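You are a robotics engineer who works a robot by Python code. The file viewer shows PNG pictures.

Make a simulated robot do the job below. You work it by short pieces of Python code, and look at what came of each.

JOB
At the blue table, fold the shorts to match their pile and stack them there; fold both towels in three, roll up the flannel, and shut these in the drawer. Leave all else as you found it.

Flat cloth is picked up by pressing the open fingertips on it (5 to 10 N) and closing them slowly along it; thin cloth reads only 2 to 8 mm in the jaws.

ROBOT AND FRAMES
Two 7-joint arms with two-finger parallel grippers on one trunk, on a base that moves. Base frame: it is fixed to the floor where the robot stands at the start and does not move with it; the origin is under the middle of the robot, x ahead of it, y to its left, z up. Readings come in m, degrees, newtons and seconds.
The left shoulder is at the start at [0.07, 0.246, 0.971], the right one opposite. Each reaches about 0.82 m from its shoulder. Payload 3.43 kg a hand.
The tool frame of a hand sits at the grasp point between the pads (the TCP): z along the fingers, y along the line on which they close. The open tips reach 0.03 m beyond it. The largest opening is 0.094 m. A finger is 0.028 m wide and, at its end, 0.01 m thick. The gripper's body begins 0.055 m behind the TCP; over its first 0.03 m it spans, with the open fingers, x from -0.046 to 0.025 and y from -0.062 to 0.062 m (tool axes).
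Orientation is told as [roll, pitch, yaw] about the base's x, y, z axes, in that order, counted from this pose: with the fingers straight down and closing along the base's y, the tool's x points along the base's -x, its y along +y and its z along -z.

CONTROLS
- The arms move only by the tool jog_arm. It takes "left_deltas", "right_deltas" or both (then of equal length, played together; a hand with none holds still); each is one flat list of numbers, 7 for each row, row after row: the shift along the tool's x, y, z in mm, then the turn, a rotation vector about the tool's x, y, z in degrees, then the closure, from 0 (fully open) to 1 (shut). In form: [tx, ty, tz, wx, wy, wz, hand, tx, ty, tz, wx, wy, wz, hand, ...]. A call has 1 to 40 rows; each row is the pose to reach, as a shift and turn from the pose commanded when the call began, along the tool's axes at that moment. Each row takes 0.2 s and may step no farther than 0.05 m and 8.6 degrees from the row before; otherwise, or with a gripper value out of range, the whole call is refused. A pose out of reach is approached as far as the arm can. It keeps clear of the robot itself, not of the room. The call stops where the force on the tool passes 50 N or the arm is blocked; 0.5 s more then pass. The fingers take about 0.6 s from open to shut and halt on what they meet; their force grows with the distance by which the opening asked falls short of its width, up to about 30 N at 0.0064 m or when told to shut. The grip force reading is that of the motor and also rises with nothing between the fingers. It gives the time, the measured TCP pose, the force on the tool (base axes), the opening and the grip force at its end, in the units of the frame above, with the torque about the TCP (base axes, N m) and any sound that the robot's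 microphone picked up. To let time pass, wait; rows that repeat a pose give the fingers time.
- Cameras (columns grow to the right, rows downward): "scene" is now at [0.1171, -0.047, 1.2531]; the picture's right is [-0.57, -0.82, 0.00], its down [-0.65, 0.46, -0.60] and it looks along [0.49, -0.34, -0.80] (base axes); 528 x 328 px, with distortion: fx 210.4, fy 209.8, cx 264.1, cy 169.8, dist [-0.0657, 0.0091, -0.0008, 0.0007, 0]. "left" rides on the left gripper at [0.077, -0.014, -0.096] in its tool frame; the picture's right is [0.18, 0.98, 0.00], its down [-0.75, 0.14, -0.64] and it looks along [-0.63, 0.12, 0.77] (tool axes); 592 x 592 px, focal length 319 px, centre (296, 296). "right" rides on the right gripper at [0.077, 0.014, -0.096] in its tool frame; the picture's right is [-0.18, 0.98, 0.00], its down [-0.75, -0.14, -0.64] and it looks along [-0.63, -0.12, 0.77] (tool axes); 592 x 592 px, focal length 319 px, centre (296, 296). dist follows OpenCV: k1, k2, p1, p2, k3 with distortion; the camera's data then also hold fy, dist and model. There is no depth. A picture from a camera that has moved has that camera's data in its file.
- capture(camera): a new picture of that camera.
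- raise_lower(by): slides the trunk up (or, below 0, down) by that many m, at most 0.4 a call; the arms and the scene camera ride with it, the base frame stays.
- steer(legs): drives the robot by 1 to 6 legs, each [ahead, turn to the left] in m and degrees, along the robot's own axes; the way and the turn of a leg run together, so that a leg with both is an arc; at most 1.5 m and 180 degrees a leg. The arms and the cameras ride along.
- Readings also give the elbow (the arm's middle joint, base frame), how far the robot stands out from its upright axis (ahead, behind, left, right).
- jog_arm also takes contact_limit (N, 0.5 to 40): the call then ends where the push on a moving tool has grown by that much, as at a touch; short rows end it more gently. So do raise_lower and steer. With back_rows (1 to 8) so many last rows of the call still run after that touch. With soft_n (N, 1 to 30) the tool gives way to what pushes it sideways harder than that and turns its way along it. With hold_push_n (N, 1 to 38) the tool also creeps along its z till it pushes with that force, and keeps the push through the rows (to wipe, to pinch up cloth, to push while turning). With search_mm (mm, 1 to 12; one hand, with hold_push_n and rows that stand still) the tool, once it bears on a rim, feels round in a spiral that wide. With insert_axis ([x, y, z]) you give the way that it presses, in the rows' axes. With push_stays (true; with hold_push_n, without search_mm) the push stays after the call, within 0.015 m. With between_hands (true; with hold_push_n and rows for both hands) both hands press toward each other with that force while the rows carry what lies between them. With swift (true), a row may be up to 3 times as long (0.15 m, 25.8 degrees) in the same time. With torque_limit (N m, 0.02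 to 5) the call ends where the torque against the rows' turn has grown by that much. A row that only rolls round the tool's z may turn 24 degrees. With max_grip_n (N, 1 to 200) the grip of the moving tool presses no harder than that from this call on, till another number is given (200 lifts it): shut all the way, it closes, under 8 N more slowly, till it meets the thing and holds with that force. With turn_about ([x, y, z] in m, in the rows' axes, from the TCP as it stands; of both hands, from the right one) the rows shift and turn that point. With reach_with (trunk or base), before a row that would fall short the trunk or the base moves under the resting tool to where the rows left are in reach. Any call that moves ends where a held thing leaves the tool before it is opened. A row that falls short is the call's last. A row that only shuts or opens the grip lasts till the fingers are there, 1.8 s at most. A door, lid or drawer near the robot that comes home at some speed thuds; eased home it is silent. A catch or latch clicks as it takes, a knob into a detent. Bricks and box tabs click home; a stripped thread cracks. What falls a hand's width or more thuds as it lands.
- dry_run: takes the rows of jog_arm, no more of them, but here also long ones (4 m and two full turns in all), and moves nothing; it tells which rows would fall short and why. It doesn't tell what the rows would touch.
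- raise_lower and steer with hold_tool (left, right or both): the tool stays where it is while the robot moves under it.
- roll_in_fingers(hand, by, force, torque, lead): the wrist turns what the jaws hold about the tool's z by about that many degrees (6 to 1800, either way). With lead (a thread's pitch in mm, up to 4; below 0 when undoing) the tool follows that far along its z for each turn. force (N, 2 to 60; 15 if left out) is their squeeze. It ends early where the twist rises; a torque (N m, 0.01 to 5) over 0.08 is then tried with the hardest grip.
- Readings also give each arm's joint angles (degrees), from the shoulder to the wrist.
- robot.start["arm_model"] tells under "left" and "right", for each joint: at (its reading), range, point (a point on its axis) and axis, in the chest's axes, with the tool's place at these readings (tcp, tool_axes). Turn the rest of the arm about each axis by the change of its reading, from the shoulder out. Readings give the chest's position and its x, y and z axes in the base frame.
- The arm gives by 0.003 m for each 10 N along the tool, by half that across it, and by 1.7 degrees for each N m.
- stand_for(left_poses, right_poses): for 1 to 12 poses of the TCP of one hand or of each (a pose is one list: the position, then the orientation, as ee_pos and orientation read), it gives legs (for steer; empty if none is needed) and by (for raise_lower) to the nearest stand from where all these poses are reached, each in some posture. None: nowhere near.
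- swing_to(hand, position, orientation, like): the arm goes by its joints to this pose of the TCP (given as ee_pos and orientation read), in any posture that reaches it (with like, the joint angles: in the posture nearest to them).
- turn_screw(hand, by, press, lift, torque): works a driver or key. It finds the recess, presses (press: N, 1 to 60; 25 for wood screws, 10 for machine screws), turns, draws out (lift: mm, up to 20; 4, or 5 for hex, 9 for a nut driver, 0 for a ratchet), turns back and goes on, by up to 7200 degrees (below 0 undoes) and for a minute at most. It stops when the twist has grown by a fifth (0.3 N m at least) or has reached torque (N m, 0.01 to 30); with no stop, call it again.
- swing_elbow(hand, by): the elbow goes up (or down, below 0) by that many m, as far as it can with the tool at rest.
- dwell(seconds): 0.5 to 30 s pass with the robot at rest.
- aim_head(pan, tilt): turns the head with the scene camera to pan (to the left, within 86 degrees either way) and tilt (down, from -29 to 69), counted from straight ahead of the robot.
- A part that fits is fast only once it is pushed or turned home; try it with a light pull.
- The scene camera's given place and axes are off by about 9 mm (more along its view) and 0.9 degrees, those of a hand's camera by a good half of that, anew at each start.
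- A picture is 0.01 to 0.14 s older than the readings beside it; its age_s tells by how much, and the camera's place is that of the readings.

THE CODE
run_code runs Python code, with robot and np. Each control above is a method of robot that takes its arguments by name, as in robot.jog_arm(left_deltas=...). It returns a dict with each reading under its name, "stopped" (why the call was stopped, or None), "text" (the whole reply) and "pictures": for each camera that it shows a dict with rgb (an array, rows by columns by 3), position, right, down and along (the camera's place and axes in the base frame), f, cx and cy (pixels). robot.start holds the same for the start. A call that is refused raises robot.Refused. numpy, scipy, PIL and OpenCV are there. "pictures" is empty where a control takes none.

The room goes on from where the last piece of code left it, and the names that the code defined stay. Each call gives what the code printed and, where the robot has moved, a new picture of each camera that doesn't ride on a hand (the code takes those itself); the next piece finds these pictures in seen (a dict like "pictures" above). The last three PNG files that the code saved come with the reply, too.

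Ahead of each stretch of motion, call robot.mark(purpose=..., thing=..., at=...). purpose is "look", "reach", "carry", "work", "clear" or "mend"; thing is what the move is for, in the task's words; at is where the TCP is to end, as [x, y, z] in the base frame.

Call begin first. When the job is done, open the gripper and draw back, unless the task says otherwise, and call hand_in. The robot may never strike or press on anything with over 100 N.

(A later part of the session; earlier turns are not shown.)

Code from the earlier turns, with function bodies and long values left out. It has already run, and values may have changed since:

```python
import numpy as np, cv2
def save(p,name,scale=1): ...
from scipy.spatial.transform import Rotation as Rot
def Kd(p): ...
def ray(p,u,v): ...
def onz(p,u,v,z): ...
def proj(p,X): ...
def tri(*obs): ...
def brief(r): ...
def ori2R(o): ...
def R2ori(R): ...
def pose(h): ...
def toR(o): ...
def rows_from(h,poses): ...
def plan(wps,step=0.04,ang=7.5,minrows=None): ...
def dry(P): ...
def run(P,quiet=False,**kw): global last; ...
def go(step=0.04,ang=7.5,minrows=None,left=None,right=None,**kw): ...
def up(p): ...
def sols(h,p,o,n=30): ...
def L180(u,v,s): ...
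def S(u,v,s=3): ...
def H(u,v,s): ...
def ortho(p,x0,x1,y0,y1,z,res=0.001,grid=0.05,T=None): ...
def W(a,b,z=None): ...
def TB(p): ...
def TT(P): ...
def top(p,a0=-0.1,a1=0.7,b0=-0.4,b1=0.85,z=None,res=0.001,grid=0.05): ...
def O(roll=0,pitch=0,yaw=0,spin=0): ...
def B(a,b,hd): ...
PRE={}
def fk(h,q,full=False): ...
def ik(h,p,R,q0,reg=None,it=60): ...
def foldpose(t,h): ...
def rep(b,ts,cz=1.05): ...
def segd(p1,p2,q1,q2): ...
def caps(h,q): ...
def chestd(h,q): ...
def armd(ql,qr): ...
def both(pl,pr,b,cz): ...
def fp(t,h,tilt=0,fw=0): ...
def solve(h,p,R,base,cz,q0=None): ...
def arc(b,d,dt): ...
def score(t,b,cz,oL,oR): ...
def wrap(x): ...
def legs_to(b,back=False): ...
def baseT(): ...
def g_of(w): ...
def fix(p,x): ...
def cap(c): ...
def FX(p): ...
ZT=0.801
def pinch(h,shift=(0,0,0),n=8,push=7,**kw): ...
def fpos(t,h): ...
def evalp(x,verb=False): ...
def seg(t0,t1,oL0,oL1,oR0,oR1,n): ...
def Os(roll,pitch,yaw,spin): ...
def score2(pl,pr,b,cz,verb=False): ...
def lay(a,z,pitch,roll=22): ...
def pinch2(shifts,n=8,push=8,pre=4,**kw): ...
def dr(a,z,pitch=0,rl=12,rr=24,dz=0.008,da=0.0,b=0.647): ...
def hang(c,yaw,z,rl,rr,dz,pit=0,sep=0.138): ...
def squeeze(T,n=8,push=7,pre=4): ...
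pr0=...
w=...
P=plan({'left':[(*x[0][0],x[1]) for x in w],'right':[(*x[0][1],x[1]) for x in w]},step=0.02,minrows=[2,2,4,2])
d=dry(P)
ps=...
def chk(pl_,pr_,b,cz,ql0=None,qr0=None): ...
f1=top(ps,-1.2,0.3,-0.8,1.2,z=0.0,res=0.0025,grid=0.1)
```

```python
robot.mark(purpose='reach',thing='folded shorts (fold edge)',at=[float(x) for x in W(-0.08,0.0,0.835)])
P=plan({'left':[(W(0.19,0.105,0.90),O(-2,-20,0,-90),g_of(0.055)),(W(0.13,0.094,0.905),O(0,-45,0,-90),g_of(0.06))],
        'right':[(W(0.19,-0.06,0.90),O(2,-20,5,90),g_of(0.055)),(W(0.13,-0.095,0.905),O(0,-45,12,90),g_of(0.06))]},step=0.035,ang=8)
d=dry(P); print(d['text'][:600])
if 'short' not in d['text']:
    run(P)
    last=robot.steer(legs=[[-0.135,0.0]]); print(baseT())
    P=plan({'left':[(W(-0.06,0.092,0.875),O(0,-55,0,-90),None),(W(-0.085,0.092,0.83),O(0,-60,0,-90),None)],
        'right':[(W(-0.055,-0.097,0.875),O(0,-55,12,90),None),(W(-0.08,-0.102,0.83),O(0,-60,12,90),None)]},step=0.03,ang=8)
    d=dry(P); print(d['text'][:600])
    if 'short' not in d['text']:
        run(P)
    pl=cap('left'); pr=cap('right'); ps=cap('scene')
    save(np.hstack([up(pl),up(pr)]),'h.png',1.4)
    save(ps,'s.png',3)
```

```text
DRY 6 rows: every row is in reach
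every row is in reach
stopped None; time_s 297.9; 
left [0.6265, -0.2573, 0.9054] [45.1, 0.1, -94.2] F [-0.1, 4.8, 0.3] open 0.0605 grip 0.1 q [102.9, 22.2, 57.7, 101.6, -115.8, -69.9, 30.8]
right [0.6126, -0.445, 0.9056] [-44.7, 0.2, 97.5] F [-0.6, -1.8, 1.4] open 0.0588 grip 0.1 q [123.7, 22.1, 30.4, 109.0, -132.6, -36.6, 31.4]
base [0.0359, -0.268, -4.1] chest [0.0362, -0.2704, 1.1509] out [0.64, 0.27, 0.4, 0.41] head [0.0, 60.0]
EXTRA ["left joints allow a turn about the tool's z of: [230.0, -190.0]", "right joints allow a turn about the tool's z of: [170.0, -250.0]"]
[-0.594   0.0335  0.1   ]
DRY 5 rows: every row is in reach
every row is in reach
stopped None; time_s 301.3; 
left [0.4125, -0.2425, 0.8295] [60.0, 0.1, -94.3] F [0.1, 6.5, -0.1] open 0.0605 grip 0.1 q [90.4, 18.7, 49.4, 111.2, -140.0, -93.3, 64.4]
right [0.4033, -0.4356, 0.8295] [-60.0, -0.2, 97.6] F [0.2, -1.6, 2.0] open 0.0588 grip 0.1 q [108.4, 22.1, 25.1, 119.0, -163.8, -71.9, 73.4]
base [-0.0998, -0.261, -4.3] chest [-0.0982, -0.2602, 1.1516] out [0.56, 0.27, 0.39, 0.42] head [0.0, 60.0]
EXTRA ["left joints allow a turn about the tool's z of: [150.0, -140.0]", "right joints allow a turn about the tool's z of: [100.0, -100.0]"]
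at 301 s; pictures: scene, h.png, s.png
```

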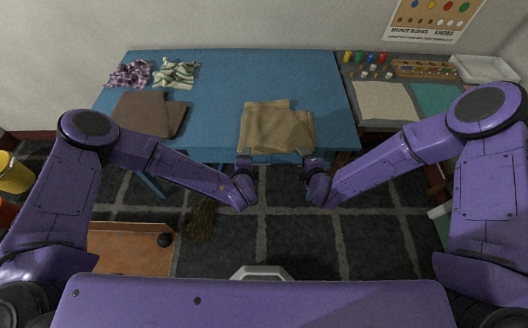

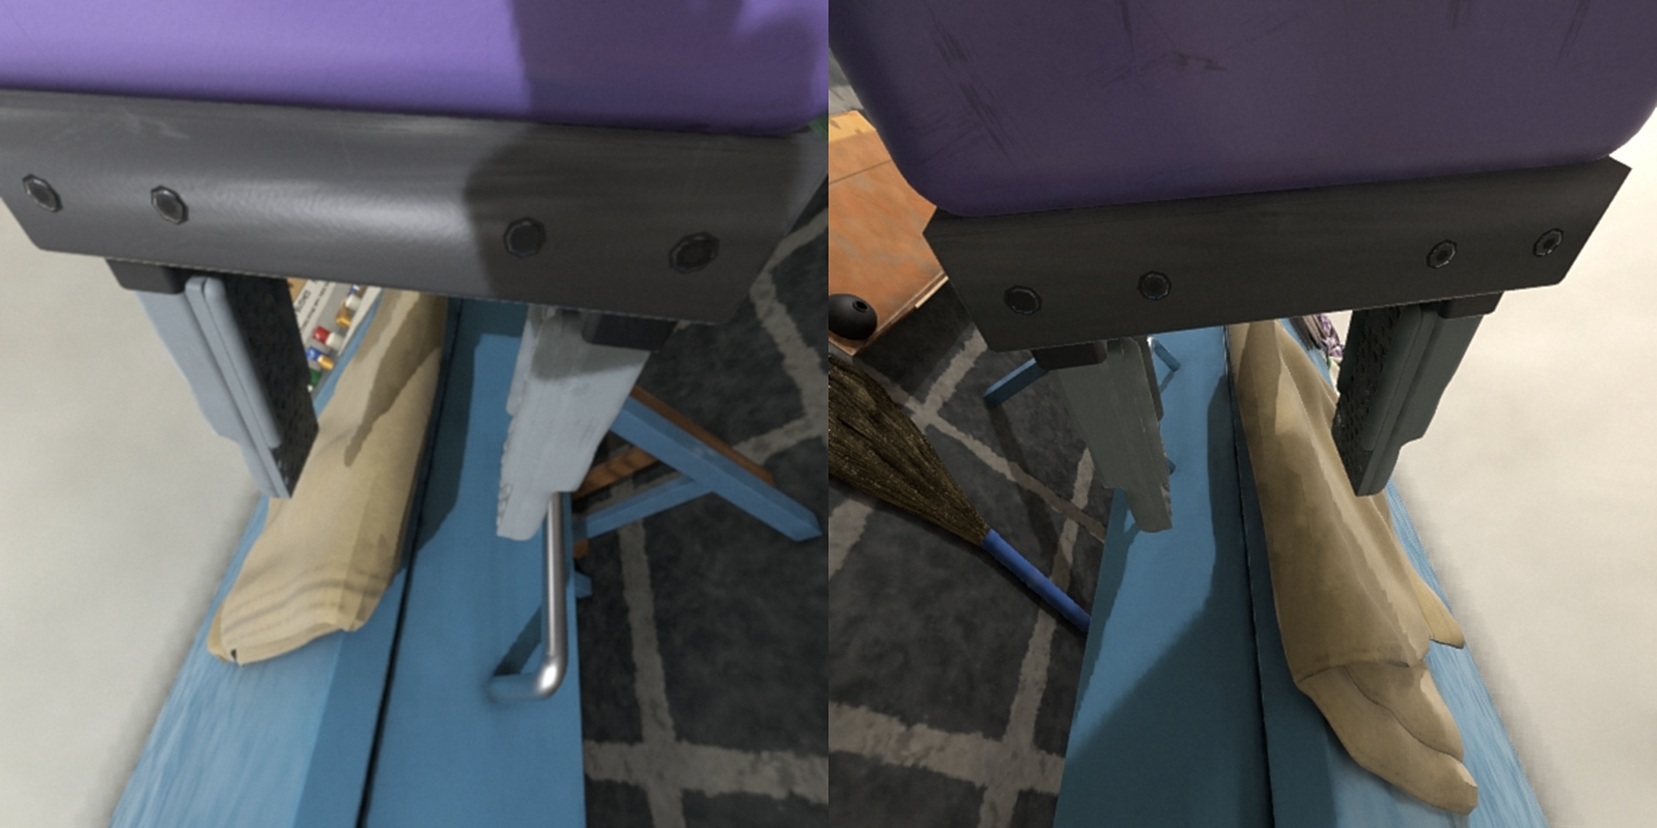

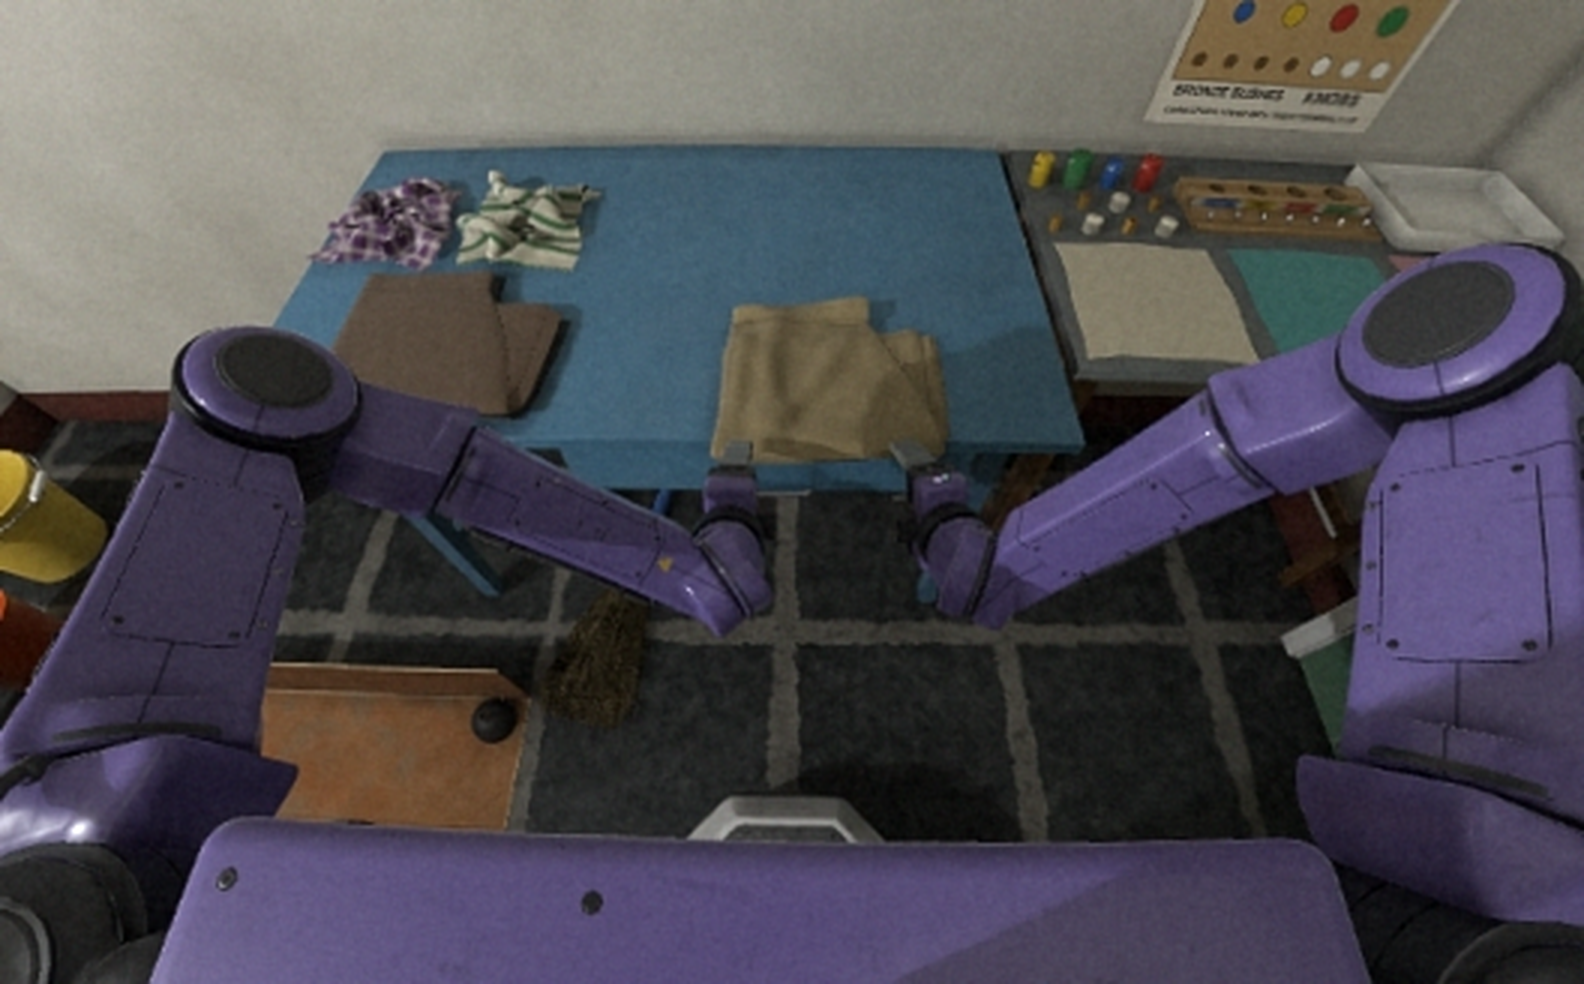

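```python
print(TB(pl['position']),TB(pr['position']))
for uv in [(300,828),(320,735),(338,645)]: print('edge L',TB(onz(pl,*H(*uv,1.4),ZT)))
for uv in [(1340-829,828),(1325-829,740)]: print('edge R',TB(onz(pr,*H(*uv,1.4),ZT)))
X,e=tri((pl,*H(358,628,1.4)),(ps,*S(714,457))); print('foldL',TB(X),e)
X,e=tri((pr,*H(1295-829,685,1.4)),(ps,*S(945,450))); print('foldR',TB(X),e)
X,e=tri((pl,*H(552,690,1.4)),(ps,*S(737,495))); print('handleL',TB(X),e)
def draw(p,pts,name,sc=2,rot=True):
    im=cv2.resize(up(p) if rot else p['rgb'],None,fx=sc,fy=sc,interpolation=cv2.INTER_CUBIC).copy()
    for L,col in pts:
        uv=proj(p,np.array(L))
        if rot: uv=591-uv
        uv=(uv+0.5)*sc-0.5
        for u,v in uv:
            if abs(u)<5000 and abs(v)<5000: cv2.circle(im,(int(round(u)),int(round(v))),2,col,-1)
    return im
ln=lambda a,z:[W(a,b,z) for b in np.arange(-0.3,0.3,0.01)]
pts=[(ln(0,ZT),(255,0,0)),(ln(0,ZT-0.025),(255,255,0)),(ln(-0.03,0.805),(0,255,0))]
save(np.hstack([draw(pl,pts,'',1.6),draw(pr,pts,'',1.6)]),'h.png')
```

```text
[-0.1729  0.1653  0.8627] [-0.1565 -0.2008  0.864 ]
edge L [-0.0058  0.179   0.801 ]
edge L [-0.0022  0.1569  0.801 ]
edge L [0.0038 0.1291 0.801 ]
edge R [-0.0011 -0.1798  0.801 ]
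edge R [-0.0003 -0.1595  0.801 ]
foldL [-0.0309  0.1287  0.8075] [0.0012472355935939775, 0.0012472355935942217]
foldR [-0.0155 -0.1507  0.8031] [0.0033067564290645006, 0.0033067564290646927]
handleL [-0.0095  0.115   0.6992] [0.008792089390725536, 0.008792089390725642]
at 301 s; pictures: h.png
```

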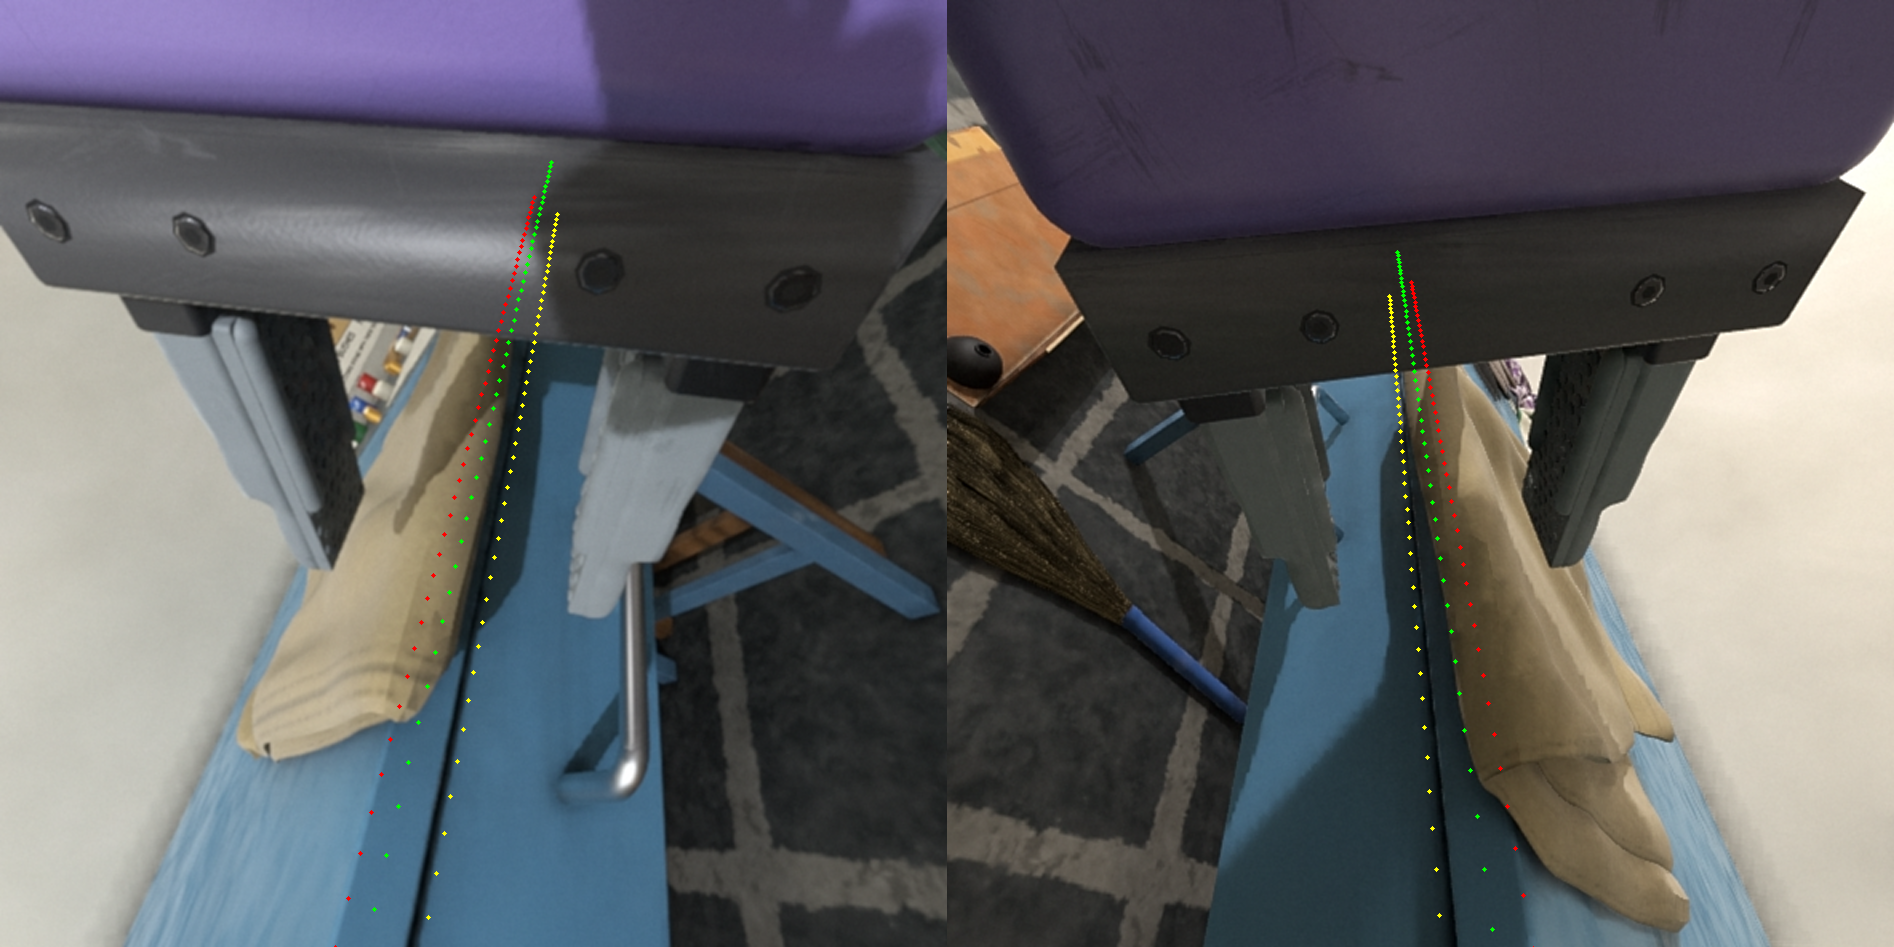

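```python
def fromU(a,b,z,w,pit,yaw,spin):
    R=O(0,pit,yaw,spin); f=R[:,2]; n=R[:,1]*np.sign(R[2,1])
    return (W(a,b,z)-0.03*f-w/2*n,R,g_of(w))
robot.mark(purpose='reach',thing='folded shorts (fold edge)',at=[float(x) for x in W(-0.028,0.0,0.822)])
F0={h:np.array(last[h+'_contact_force']) for h in ('left','right')}
P=plan({'left':[fromU(-0.01,0.092,0.838,0.066,-60,0,-90),fromU(0.02,0.092,0.832,0.066,-60,0,-90),fromU(0.02,0.092,0.813,0.066,-60,0,-90)],
        'right':[fromU(-0.005,-0.096,0.838,0.072,-60,12,90),fromU(0.025,-0.092,0.832,0.072,-60,12,90),fromU(0.025,-0.092,0.813,0.072,-60,12,90)]},step=[0.02,0.015,0.006])
d=dry(P); print(d['text'][:600])
if 'short' not in d['text']:
    r=run(P)
    for h in F0: print(h,np.array(r[h+'_contact_force'])-F0[h])
    pl=cap('left'); pr=cap('right')
    save(np.hstack([up(pl),up(pr)]),'h.png',1.4)
```

```text
DRY 9 rows: every row is in reach
every row is in reach
stopped None; time_s 303.7; 
left [0.4752, -0.2457, 0.799] [60.1, 0.1, -94.3] F [0.2, 6.2, 0.9] open 0.0656 grip 0.0 q [88.4, 14.5, 47.5, 95.9, -144.9, -79.1, 59.2]
right [0.4645, -0.4395, 0.7971] [-60.0, 0.3, 97.6] F [-0.8, -1.8, 1.8] open 0.0724 grip 0.0 q [109.2, -3.2, 9.9, 103.0, -163.9, -62.2, 96.9]
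base [-0.0998, -0.261, -4.3] chest [-0.098, -0.2595, 1.1503] out [0.62, 0.27, 0.37, 0.31] head [0.0, 60.0]
EXTRA ["left joints allow a turn about the tool's z of: [140.0, -140.0]", "right joints allow a turn about the tool's z of: [80.0, -40.0]"]
left [ 0.1 -0.3  1. ]
right [-1.  -0.2 -0.2]
at 304 s; pictures: scene, h.png
```

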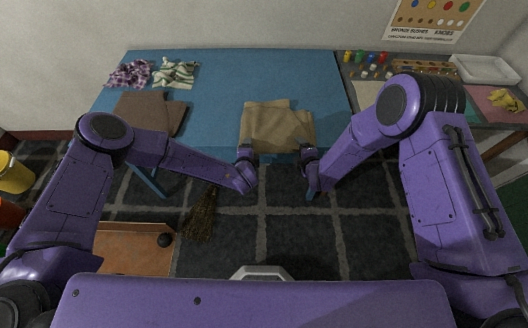

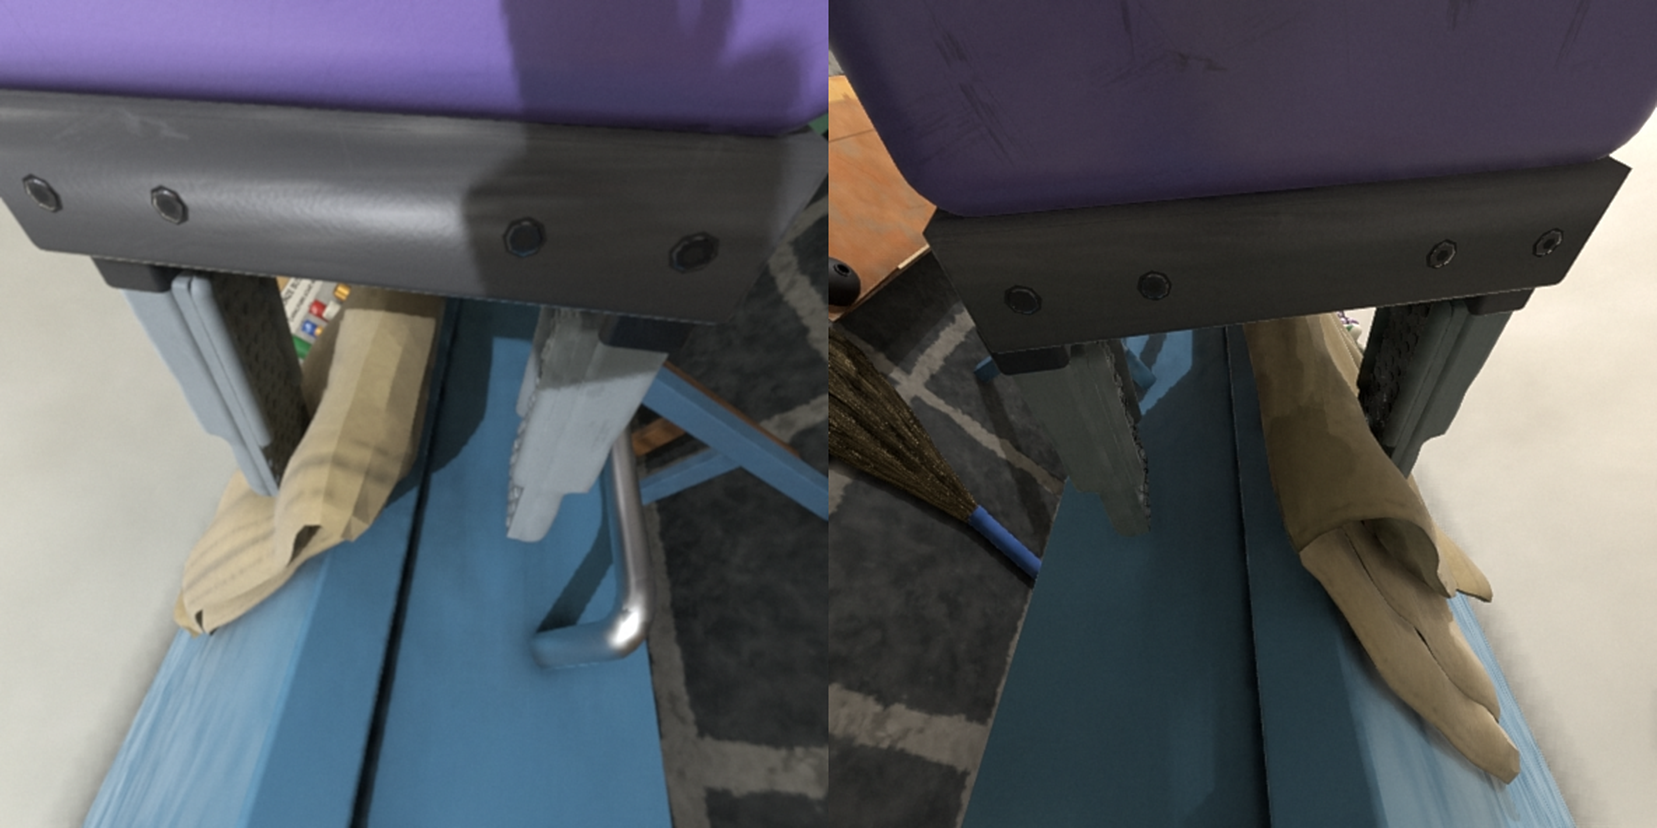

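```python
L=[fromU(0.02,0.092,0.811,0.066,-60,0,-90),fromU(0.001,0.092,0.811,0.02,-60,0,-90),fromU(-0.002,0.092,0.812,0.0,-60,0,-90)]
Rr=[fromU(0.025,-0.092,0.8095,0.072,-60,12,90),fromU(-0.001,-0.094,0.8095,0.02,-60,12,90),fromU(-0.004,-0.094,0.811,0.0,-60,12,90)]
# last stage: keep the upper finger where it is while the jaws finish closing (about 10 mm of cloth)
L[2]=(fromU(-0.001,0.092,0.812,0.011,-60,0,-90)[0],L[2][1],1.0); Rr[2]=(fromU(-0.003,-0.094,0.811,0.011,-60,12,90)[0],Rr[2][1],1.0)
P=plan({'left':L+[L[2]],'right':Rr+[Rr[2]]},step=0.02,minrows=[2,7,2,2])
d=dry(P); print(d['text'][:600])
if 'short' not in d['text']:
    r=run(P)
    for h in F0: print(h,np.array(r[h+'_contact_force'])-F0[h])
    pl=cap('left'); pr=cap('right')
    save(np.hstack([up(pl),up(pr)]),'h.png',1.4)
```

```text
DRY 13 rows: every row is in reach
every row is in reach
stopped None; time_s 306.6; 
left [0.4675, -0.2464, 0.8224] [60.0, -0.2, -94.6] F [0.2, 6.2, 0.8] open 0.0122 grip 28.0 q [90.9, 16.8, 49.1, 100.8, -143.0, -81.1, 58.2]
right [0.4511, -0.4372, 0.8209] [-59.9, -0.2, 97.6] F [0.3, -2.5, 2.2] open 0.0129 grip 30.2 q [114.6, -4.4, 9.8, 109.1, -162.6, -63.3, 99.1]
base [-0.0998, -0.261, -4.3] chest [-0.098, -0.2597, 1.1505] out [0.6, 0.27, 0.38, 0.31] head [0.0, 60.0]
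EXTRA ['left_mean force: [0.33, 6.22, 0.86]', 'right_mean force: [0.45, -2.07, 2.33]', "left joints allow a turn about the tool's z of: [140.0, -150.0]", "right joints allow a turn about the tool's z of: [90.0, -30.0]"]
left [ 0.1 -0.3  0.9]
right [ 0.1 -0.9  0.2]
at 307 s; pictures: scene, h.png
```

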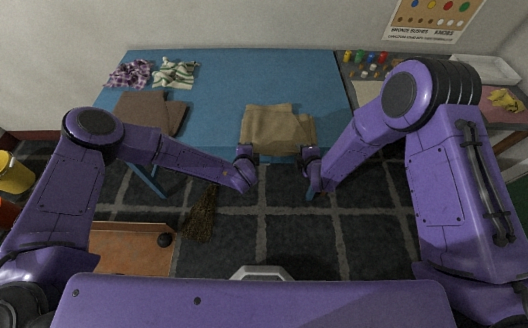

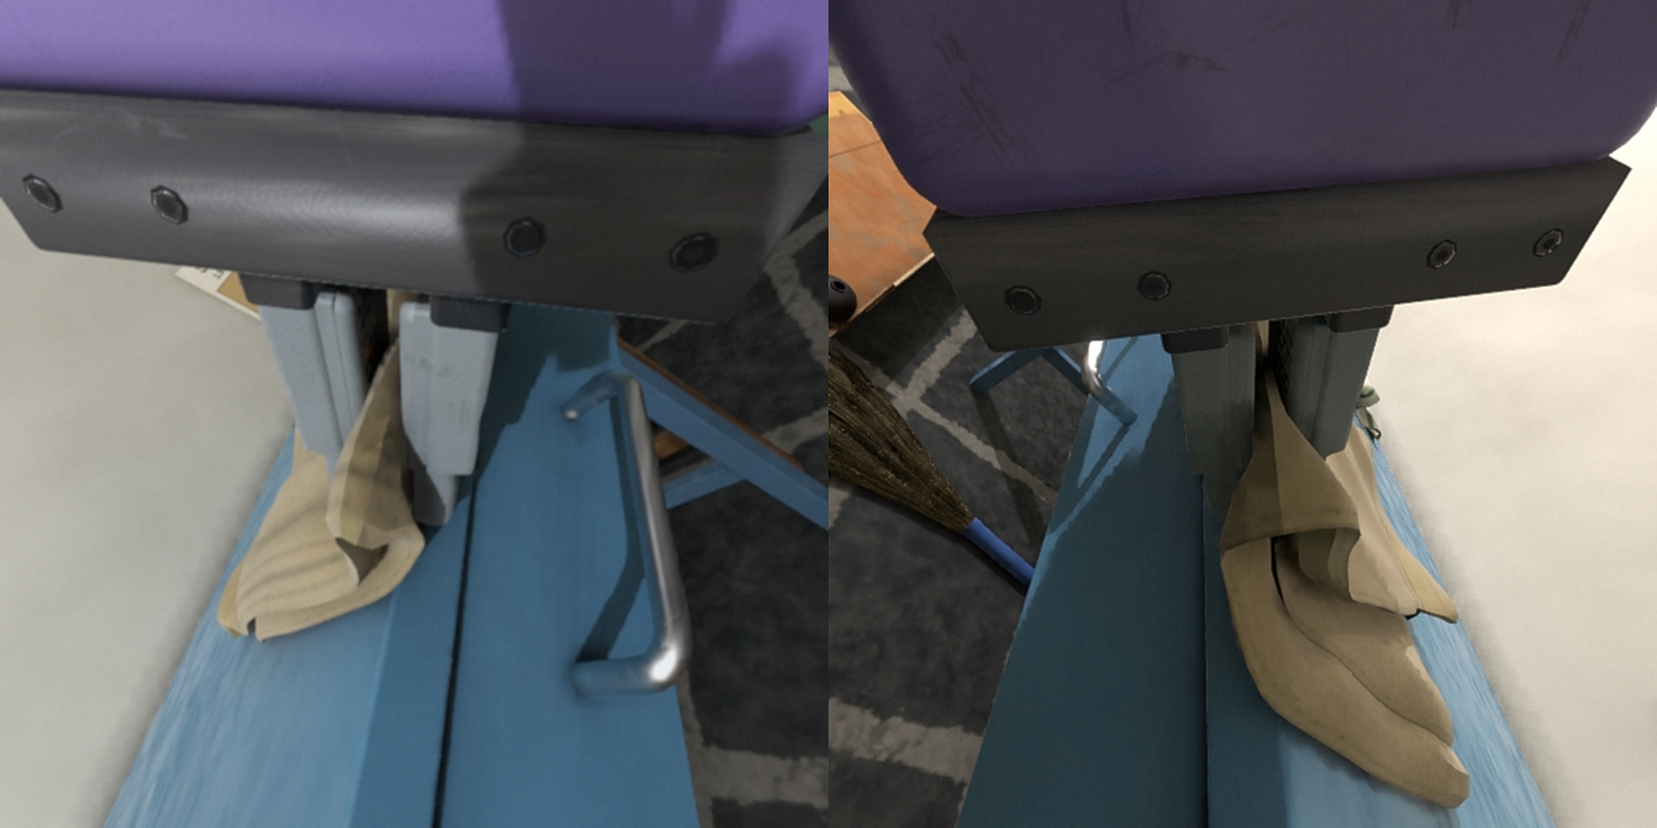

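```python
def tipP(a,b,z,pit,yaw,spin,roll=0):
    R=O(roll,pit,yaw,spin); return (W(a,b,z)-0.03*R[:,2],R,None)
for h in ('left','right'):
    p,R=pose(h); print(h,TB(p+0.03*R[:,2]))
def rebase(P,b):
    "poses meant for base b, expressed for the base as it stands"
    x,y,hd=last['robot x, y, heading']; bx,by,bh=B(*b)
    Rz=Rot.from_euler('z',hd-bh,degrees=True).as_matrix()
    return [(Rz@(p-np.array([bx,by,0]))+np.array([x,y,0]),Rz@R,g) for p,R,g in P]
def lay(pts,bl=0.627,sep=0.185):
    return [tipP(a+0.003,bl,0.83+h,p,0,-90)[:2]+(1.0,) for a,h,p in pts],[tipP(a-0.003,bl-sep,0.83+h,p,12,90)[:2]+(1.0,) for a,h,p in pts]
LAY=[(0.285,0.24,-60),(0.285,0.19,-60),(0.245,0.18,-60),(0.215,0.155,-60),(0.175,0.135,-60),(0.125,0.10,-60),(0.09,0.055,-62),(0.066,0.018,-65)]
lift={'left':[tipP(0.02,0.092,0.87,-60,0,-90),tipP(0.06,0.092,0.97,-60,0,-90),tipP(0.06,0.092,1.07,-60,0,-90)],'right':[tipP(0.016,-0.093,0.87,-60,12,90),tipP(0.055,-0.093,0.97,-60,12,90),tipP(0.054,-0.093,1.07,-60,12,90)]}
for b in [(-0.48,0.25,18),(-0.49,0.29,15)]:
    l,r_=lay(LAY)
    P={'left':[x[:2]+(1.0,) for x in lift['left']]+rebase(l,b),'right':[x[:2]+(1.0,) for x in lift['right']]+rebase(r_,b)}
    print(b,dry(P)['text'][:900])
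```

```text
left [-0.0036  0.0915  0.8074]
right [-0.006  -0.0945  0.8059]
DRY 11 rows: every row is in reach
(-0.48, 0.25, 18) every row is in reach
DRY 11 rows: every row is in reach
(-0.49, 0.29, 15) every row is in reach
at 307 s; pictures: scene
```

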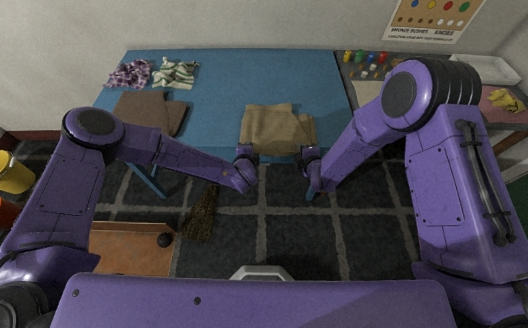

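```python
robot.mark(purpose='carry',thing='folded shorts (to the pile)',at=[float(x) for x in W(0.04,0.53,0.86)])
lift={'left':[tipP(-0.004,0.0915,0.835,-60,0,-90),tipP(0.02,0.0915,0.89,-60,0,-90),tipP(0.06,0.0915,0.98,-60,0,-90),tipP(0.06,0.0915,1.075,-60,0,-90)],
      'right':[tipP(-0.006,-0.0945,0.835,-60,12,90),tipP(0.017,-0.0945,0.89,-60,12,90),tipP(0.056,-0.0945,0.98,-60,12,90),tipP(0.055,-0.0945,1.075,-60,12,90)]}
P=plan(lift,step=[0.015,0.025,0.03,0.03])
d=dry(P); print(d['text'][:600])
if 'short' not in d['text']:
    r=run(P)
    pl=cap('left'); pr=cap('right')
    save(np.hstack([up(pl),up(pr)]),'h.png',1.4)
    save(cap('scene'),'s.png',3)
    print(legs_to(B(-0.485,0.27,17)))
```

```text
DRY 13 rows: every row is in reach
every row is in reach
stopped None; time_s 310.1; 
left [0.5323, -0.2515, 1.0893] [59.8, -0.2, -94.6] F [0.1, 6.0, -0.9] open 0.0122 grip 28.3 q [120.0, 24.7, 62.6, 102.6, -110.1, -72.4, 25.4]
right [0.5121, -0.442, 1.0899] [-60.1, -0.1, 97.6] F [-0.2, -1.0, -0.2] open 0.0129 grip 30.3 q [152.8, 10.6, 18.8, 112.2, -145.6, -22.3, 53.3]
base [-0.0998, -0.261, -4.3] chest [-0.0976, -0.2596, 1.1509] out [0.66, 0.27, 0.42, 0.35] head [0.0, 60.0]
EXTRA ["left joints allow a turn about the tool's z of: [210.0, -190.0]", "right joints allow a turn about the tool's z of: [170.0, -250.0]"]
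[[0.0, 65.12943169392236], [0.26044447643456325, 0.0], [0.0, -48.22943169392235]]
at 311 s; pictures: scene, h.png, s.png
```

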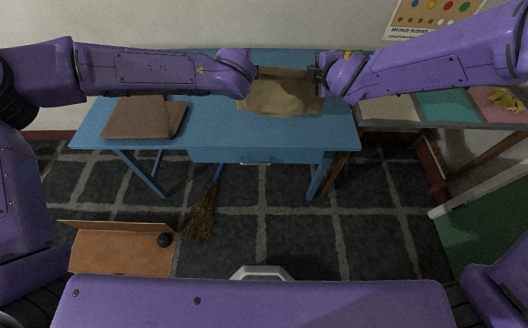

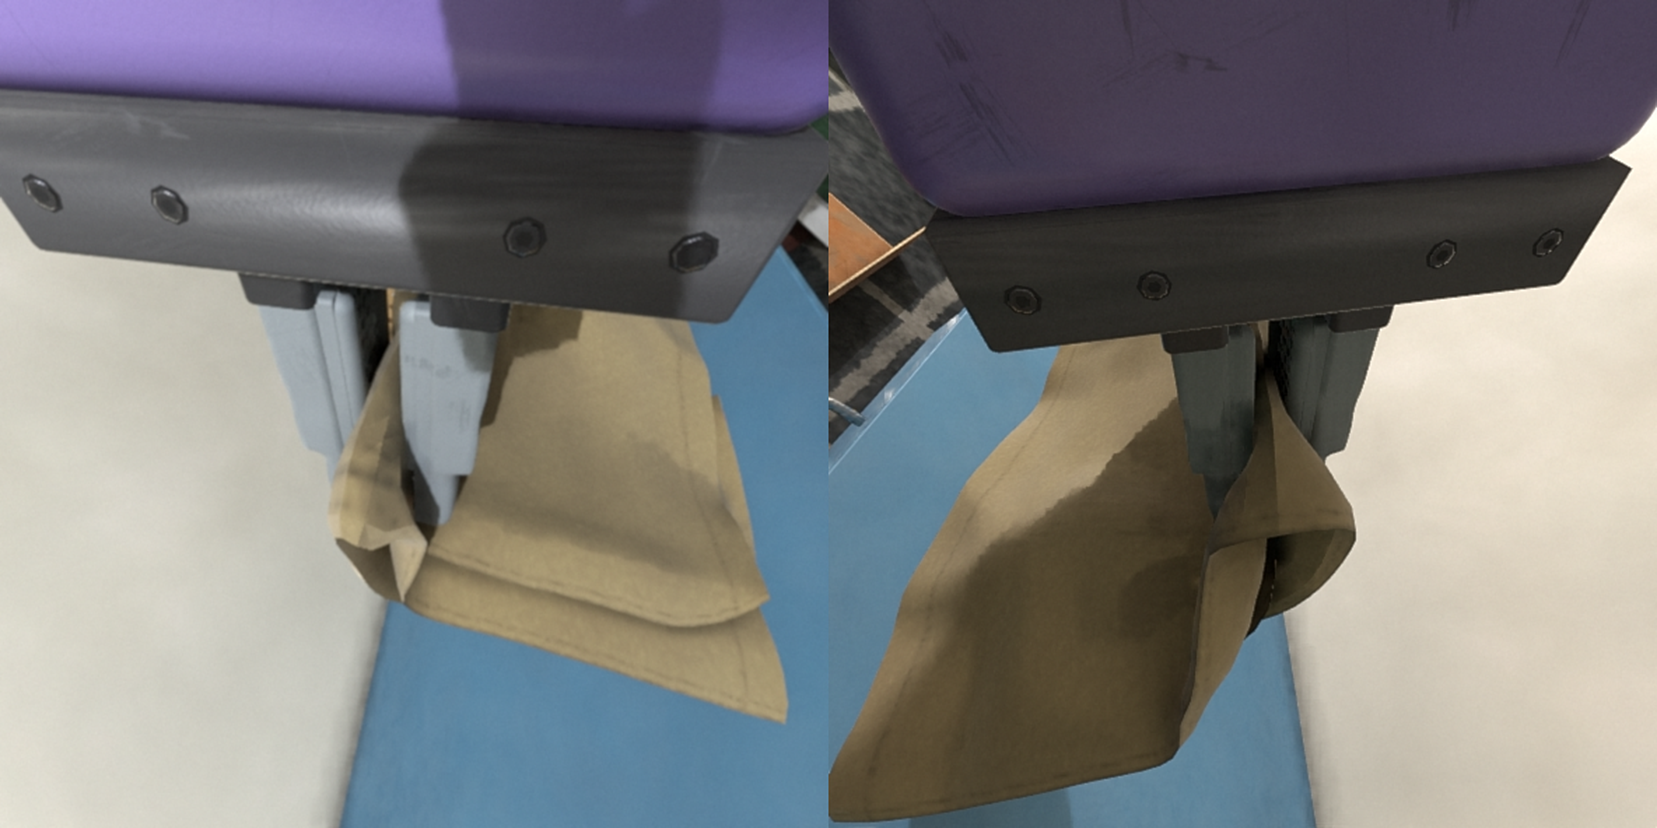

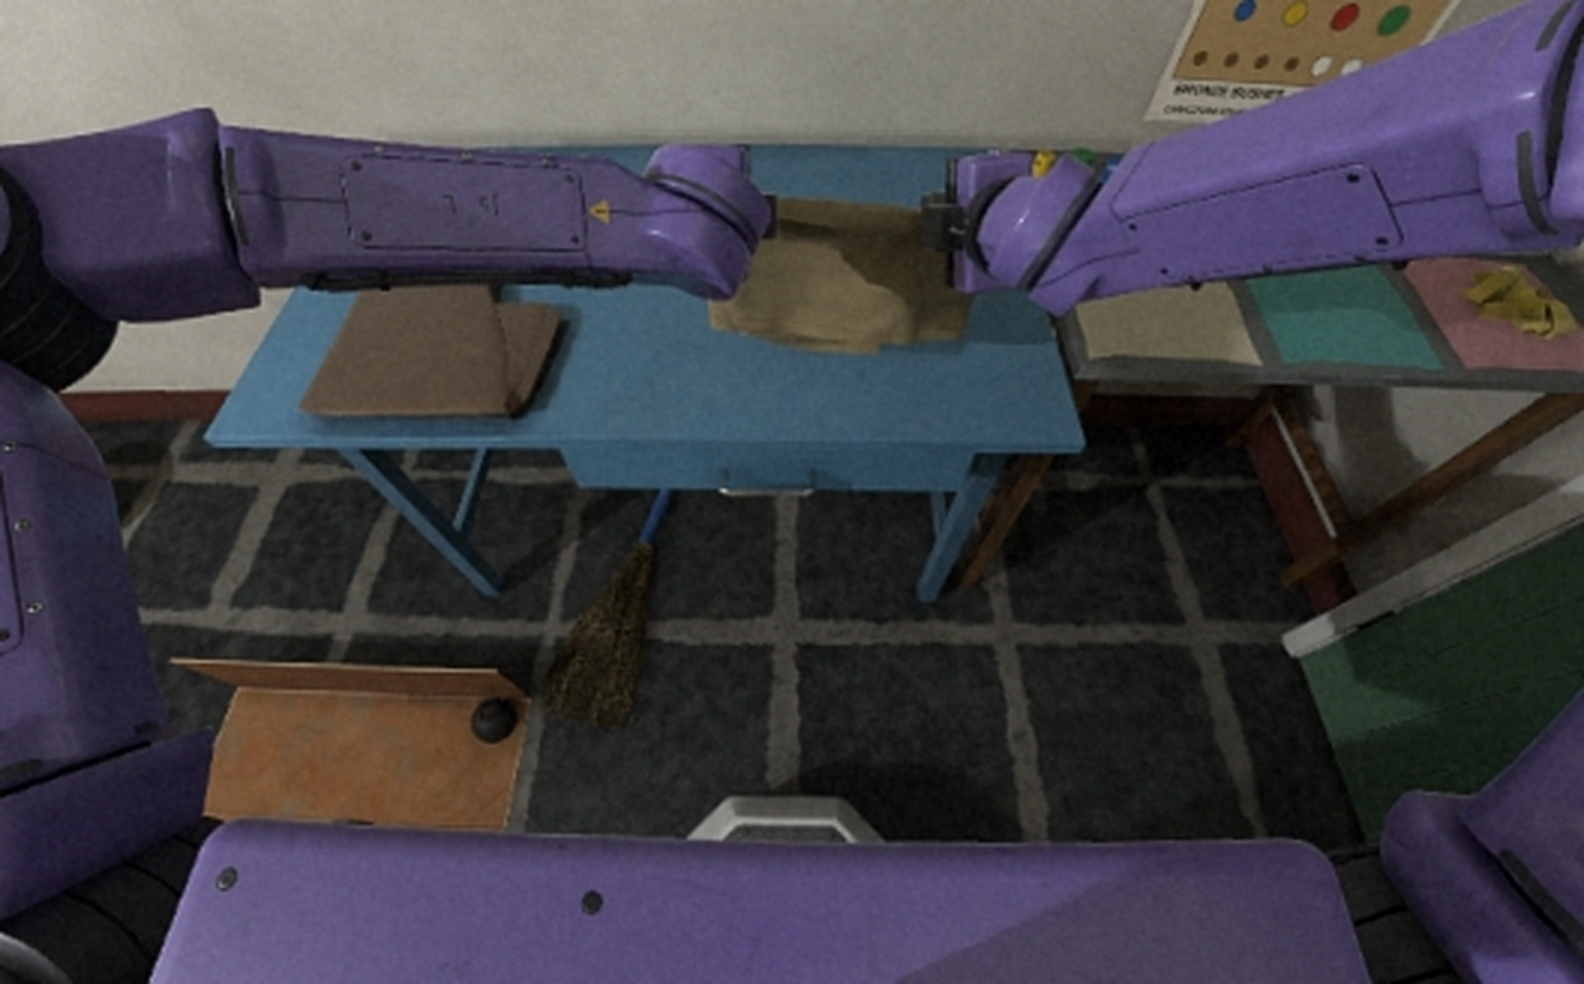

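```python
psA=cap('scene')
last=robot.steer(legs=legs_to(B(-0.485,0.27,17))); brief(last); print(baseT())
pl=cap('left'); pr=cap('right'); ps=cap('scene')
save(np.hstack([up(pl),up(pr)]),'h.png',1.4)
save(np.hstack([top(psA,-0.1,0.45,0.25,0.8,z=0.83,res=0.0007),top(ps,-0.1,0.45,0.25,0.8,z=0.83,res=0.0007)]),'t.png',1)
```

```text
stopped None; time_s 320.5; 
left [0.632, 0.1604, 1.0896] [59.7, -0.2, -77.8] F [-2.0, 5.8, -1.1] open 0.0122 grip 28.2 q [120.3, 24.6, 62.3, 102.5, -109.8, -72.0, 25.2]
right [0.6673, -0.0271, 1.0898] [-60.1, 0.3, 114.3] F [0.0, -1.6, 0.7] open 0.0122 grip 30.4 q [153.0, 10.0, 18.8, 112.2, -144.8, -22.6, 53.1]
base [0.0275, -0.033, 12.5] chest [0.0316, -0.0309, 1.1508] out [0.66, 0.27, 0.42, 0.35] head [0.0, 60.0]
[-0.4847  0.2706 16.9   ]
at 321 s; pictures: scene, h.png, t.png
```

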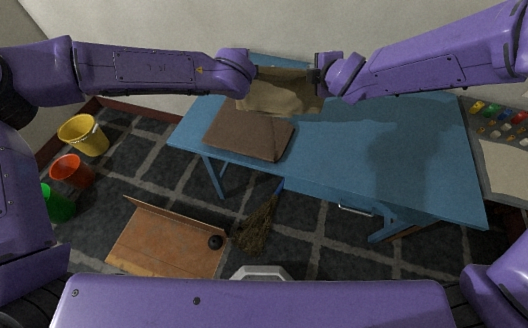

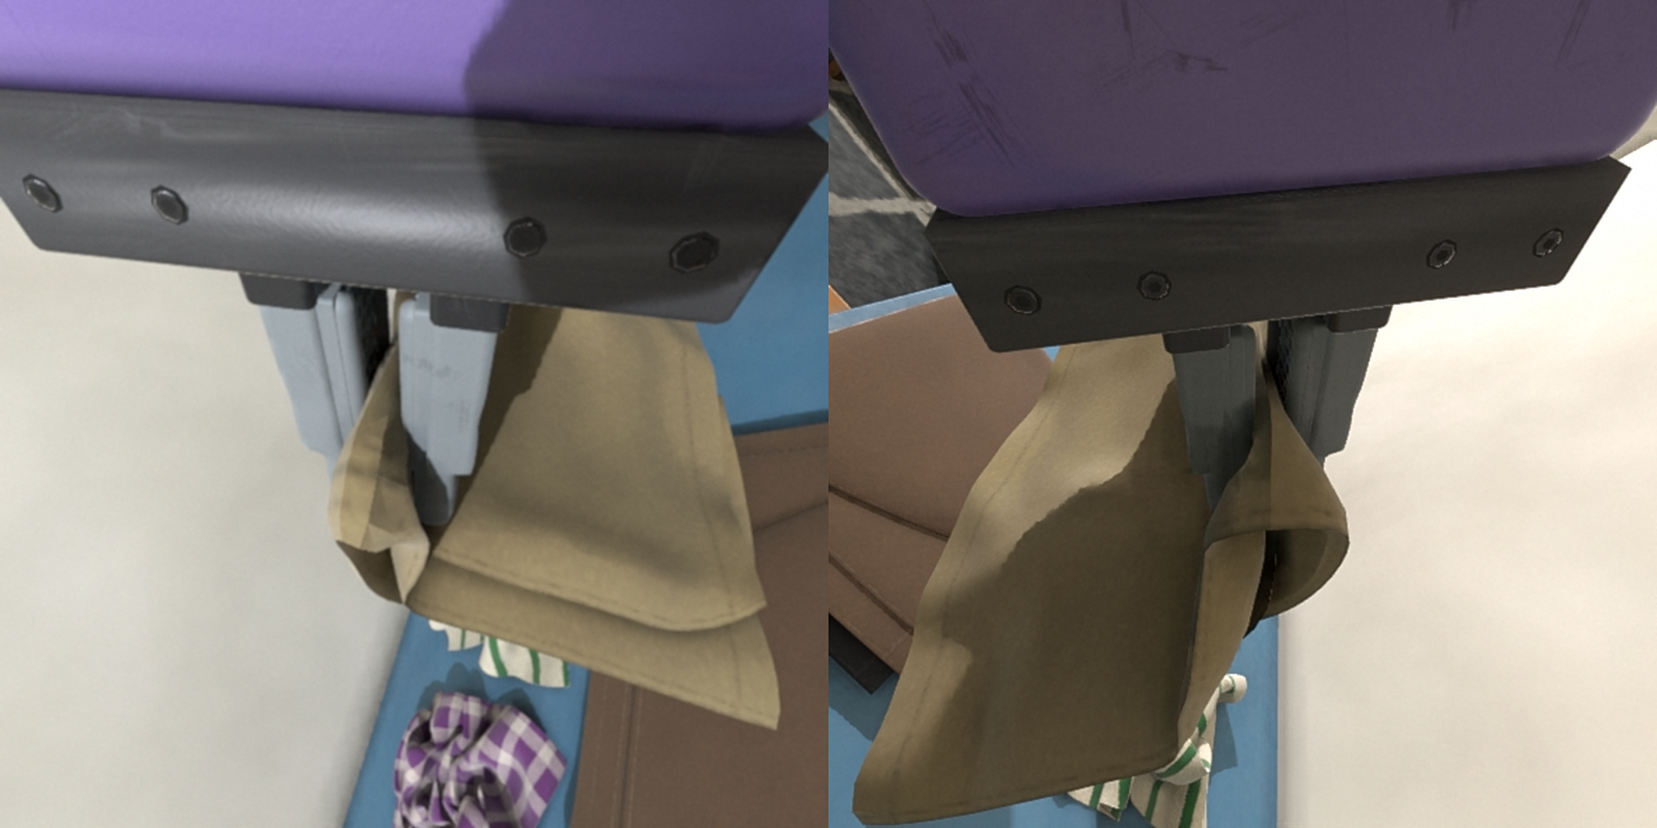

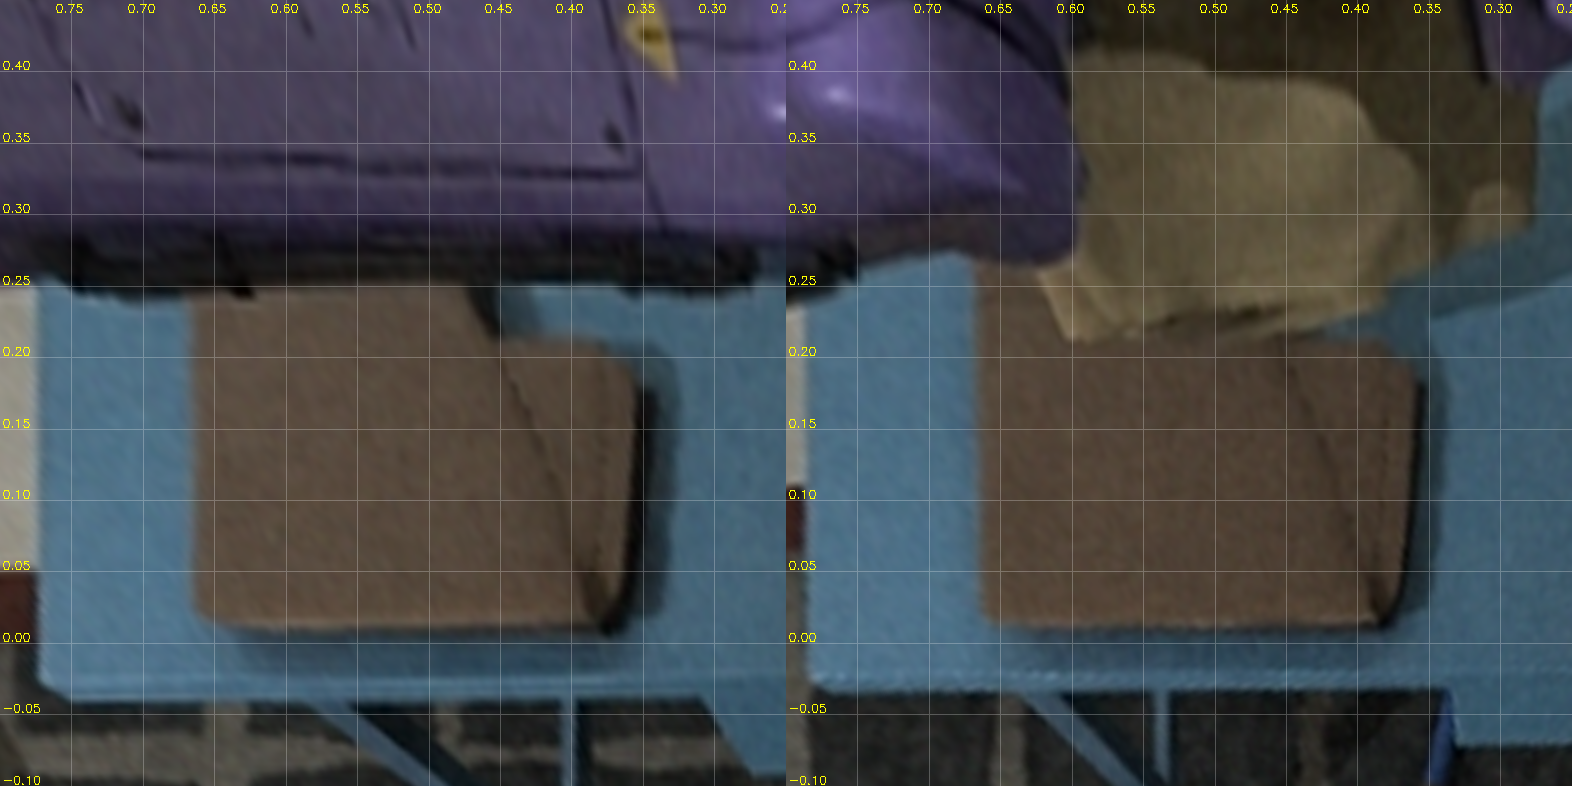

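```python
l,r_=lay([(0.23,0.245,-60),(0.283,0.235,-60),(0.283,0.197,-60)],bl=0.628,sep=0.188)
P=plan({'left':l,'right':r_},step=[0.03,0.025,0.02],ang=5)
d=dry(P); print(d['text'][:600])
if 'short' not in d['text']:
    r=run(P)
    pl=cap('left'); pr=cap('right')
    save(np.hstack([up(pl),up(pr)]),'h.png',1.4)
    ps=cap('scene'); save(ps,'s.png',3)
```

```text
DRY 11 rows: every row is in reach
every row is in reach
stopped None; time_s 326.6; 
left [0.7974, 0.2654, 1.0426] [59.9, 0.1, -94.2] F [-2.0, 5.7, 0.0] open 0.0122 grip 27.0 q [101.5, 16.6, 61.5, 50.6, -88.0, -24.8, -50.4]
right [0.7772, 0.0738, 1.0422] [-60.0, 0.1, 97.6] F [-0.1, -0.6, 0.2] open 0.0122 grip 29.8 q [123.0, -7.7, 25.9, 66.7, -92.6, -36.4, 19.7]
base [0.0275, -0.033, 12.5] chest [0.0316, -0.0316, 1.1504] out [0.85, 0.27, 0.38, 0.31] head [0.0, 60.0]
EXTRA ["left joints allow a turn about the tool's z of: [120.0, -320.0]", "right joints allow a turn about the tool's z of: [150.0, -190.0]"]
at 328 s; pictures: scene, h.png, s.png
```

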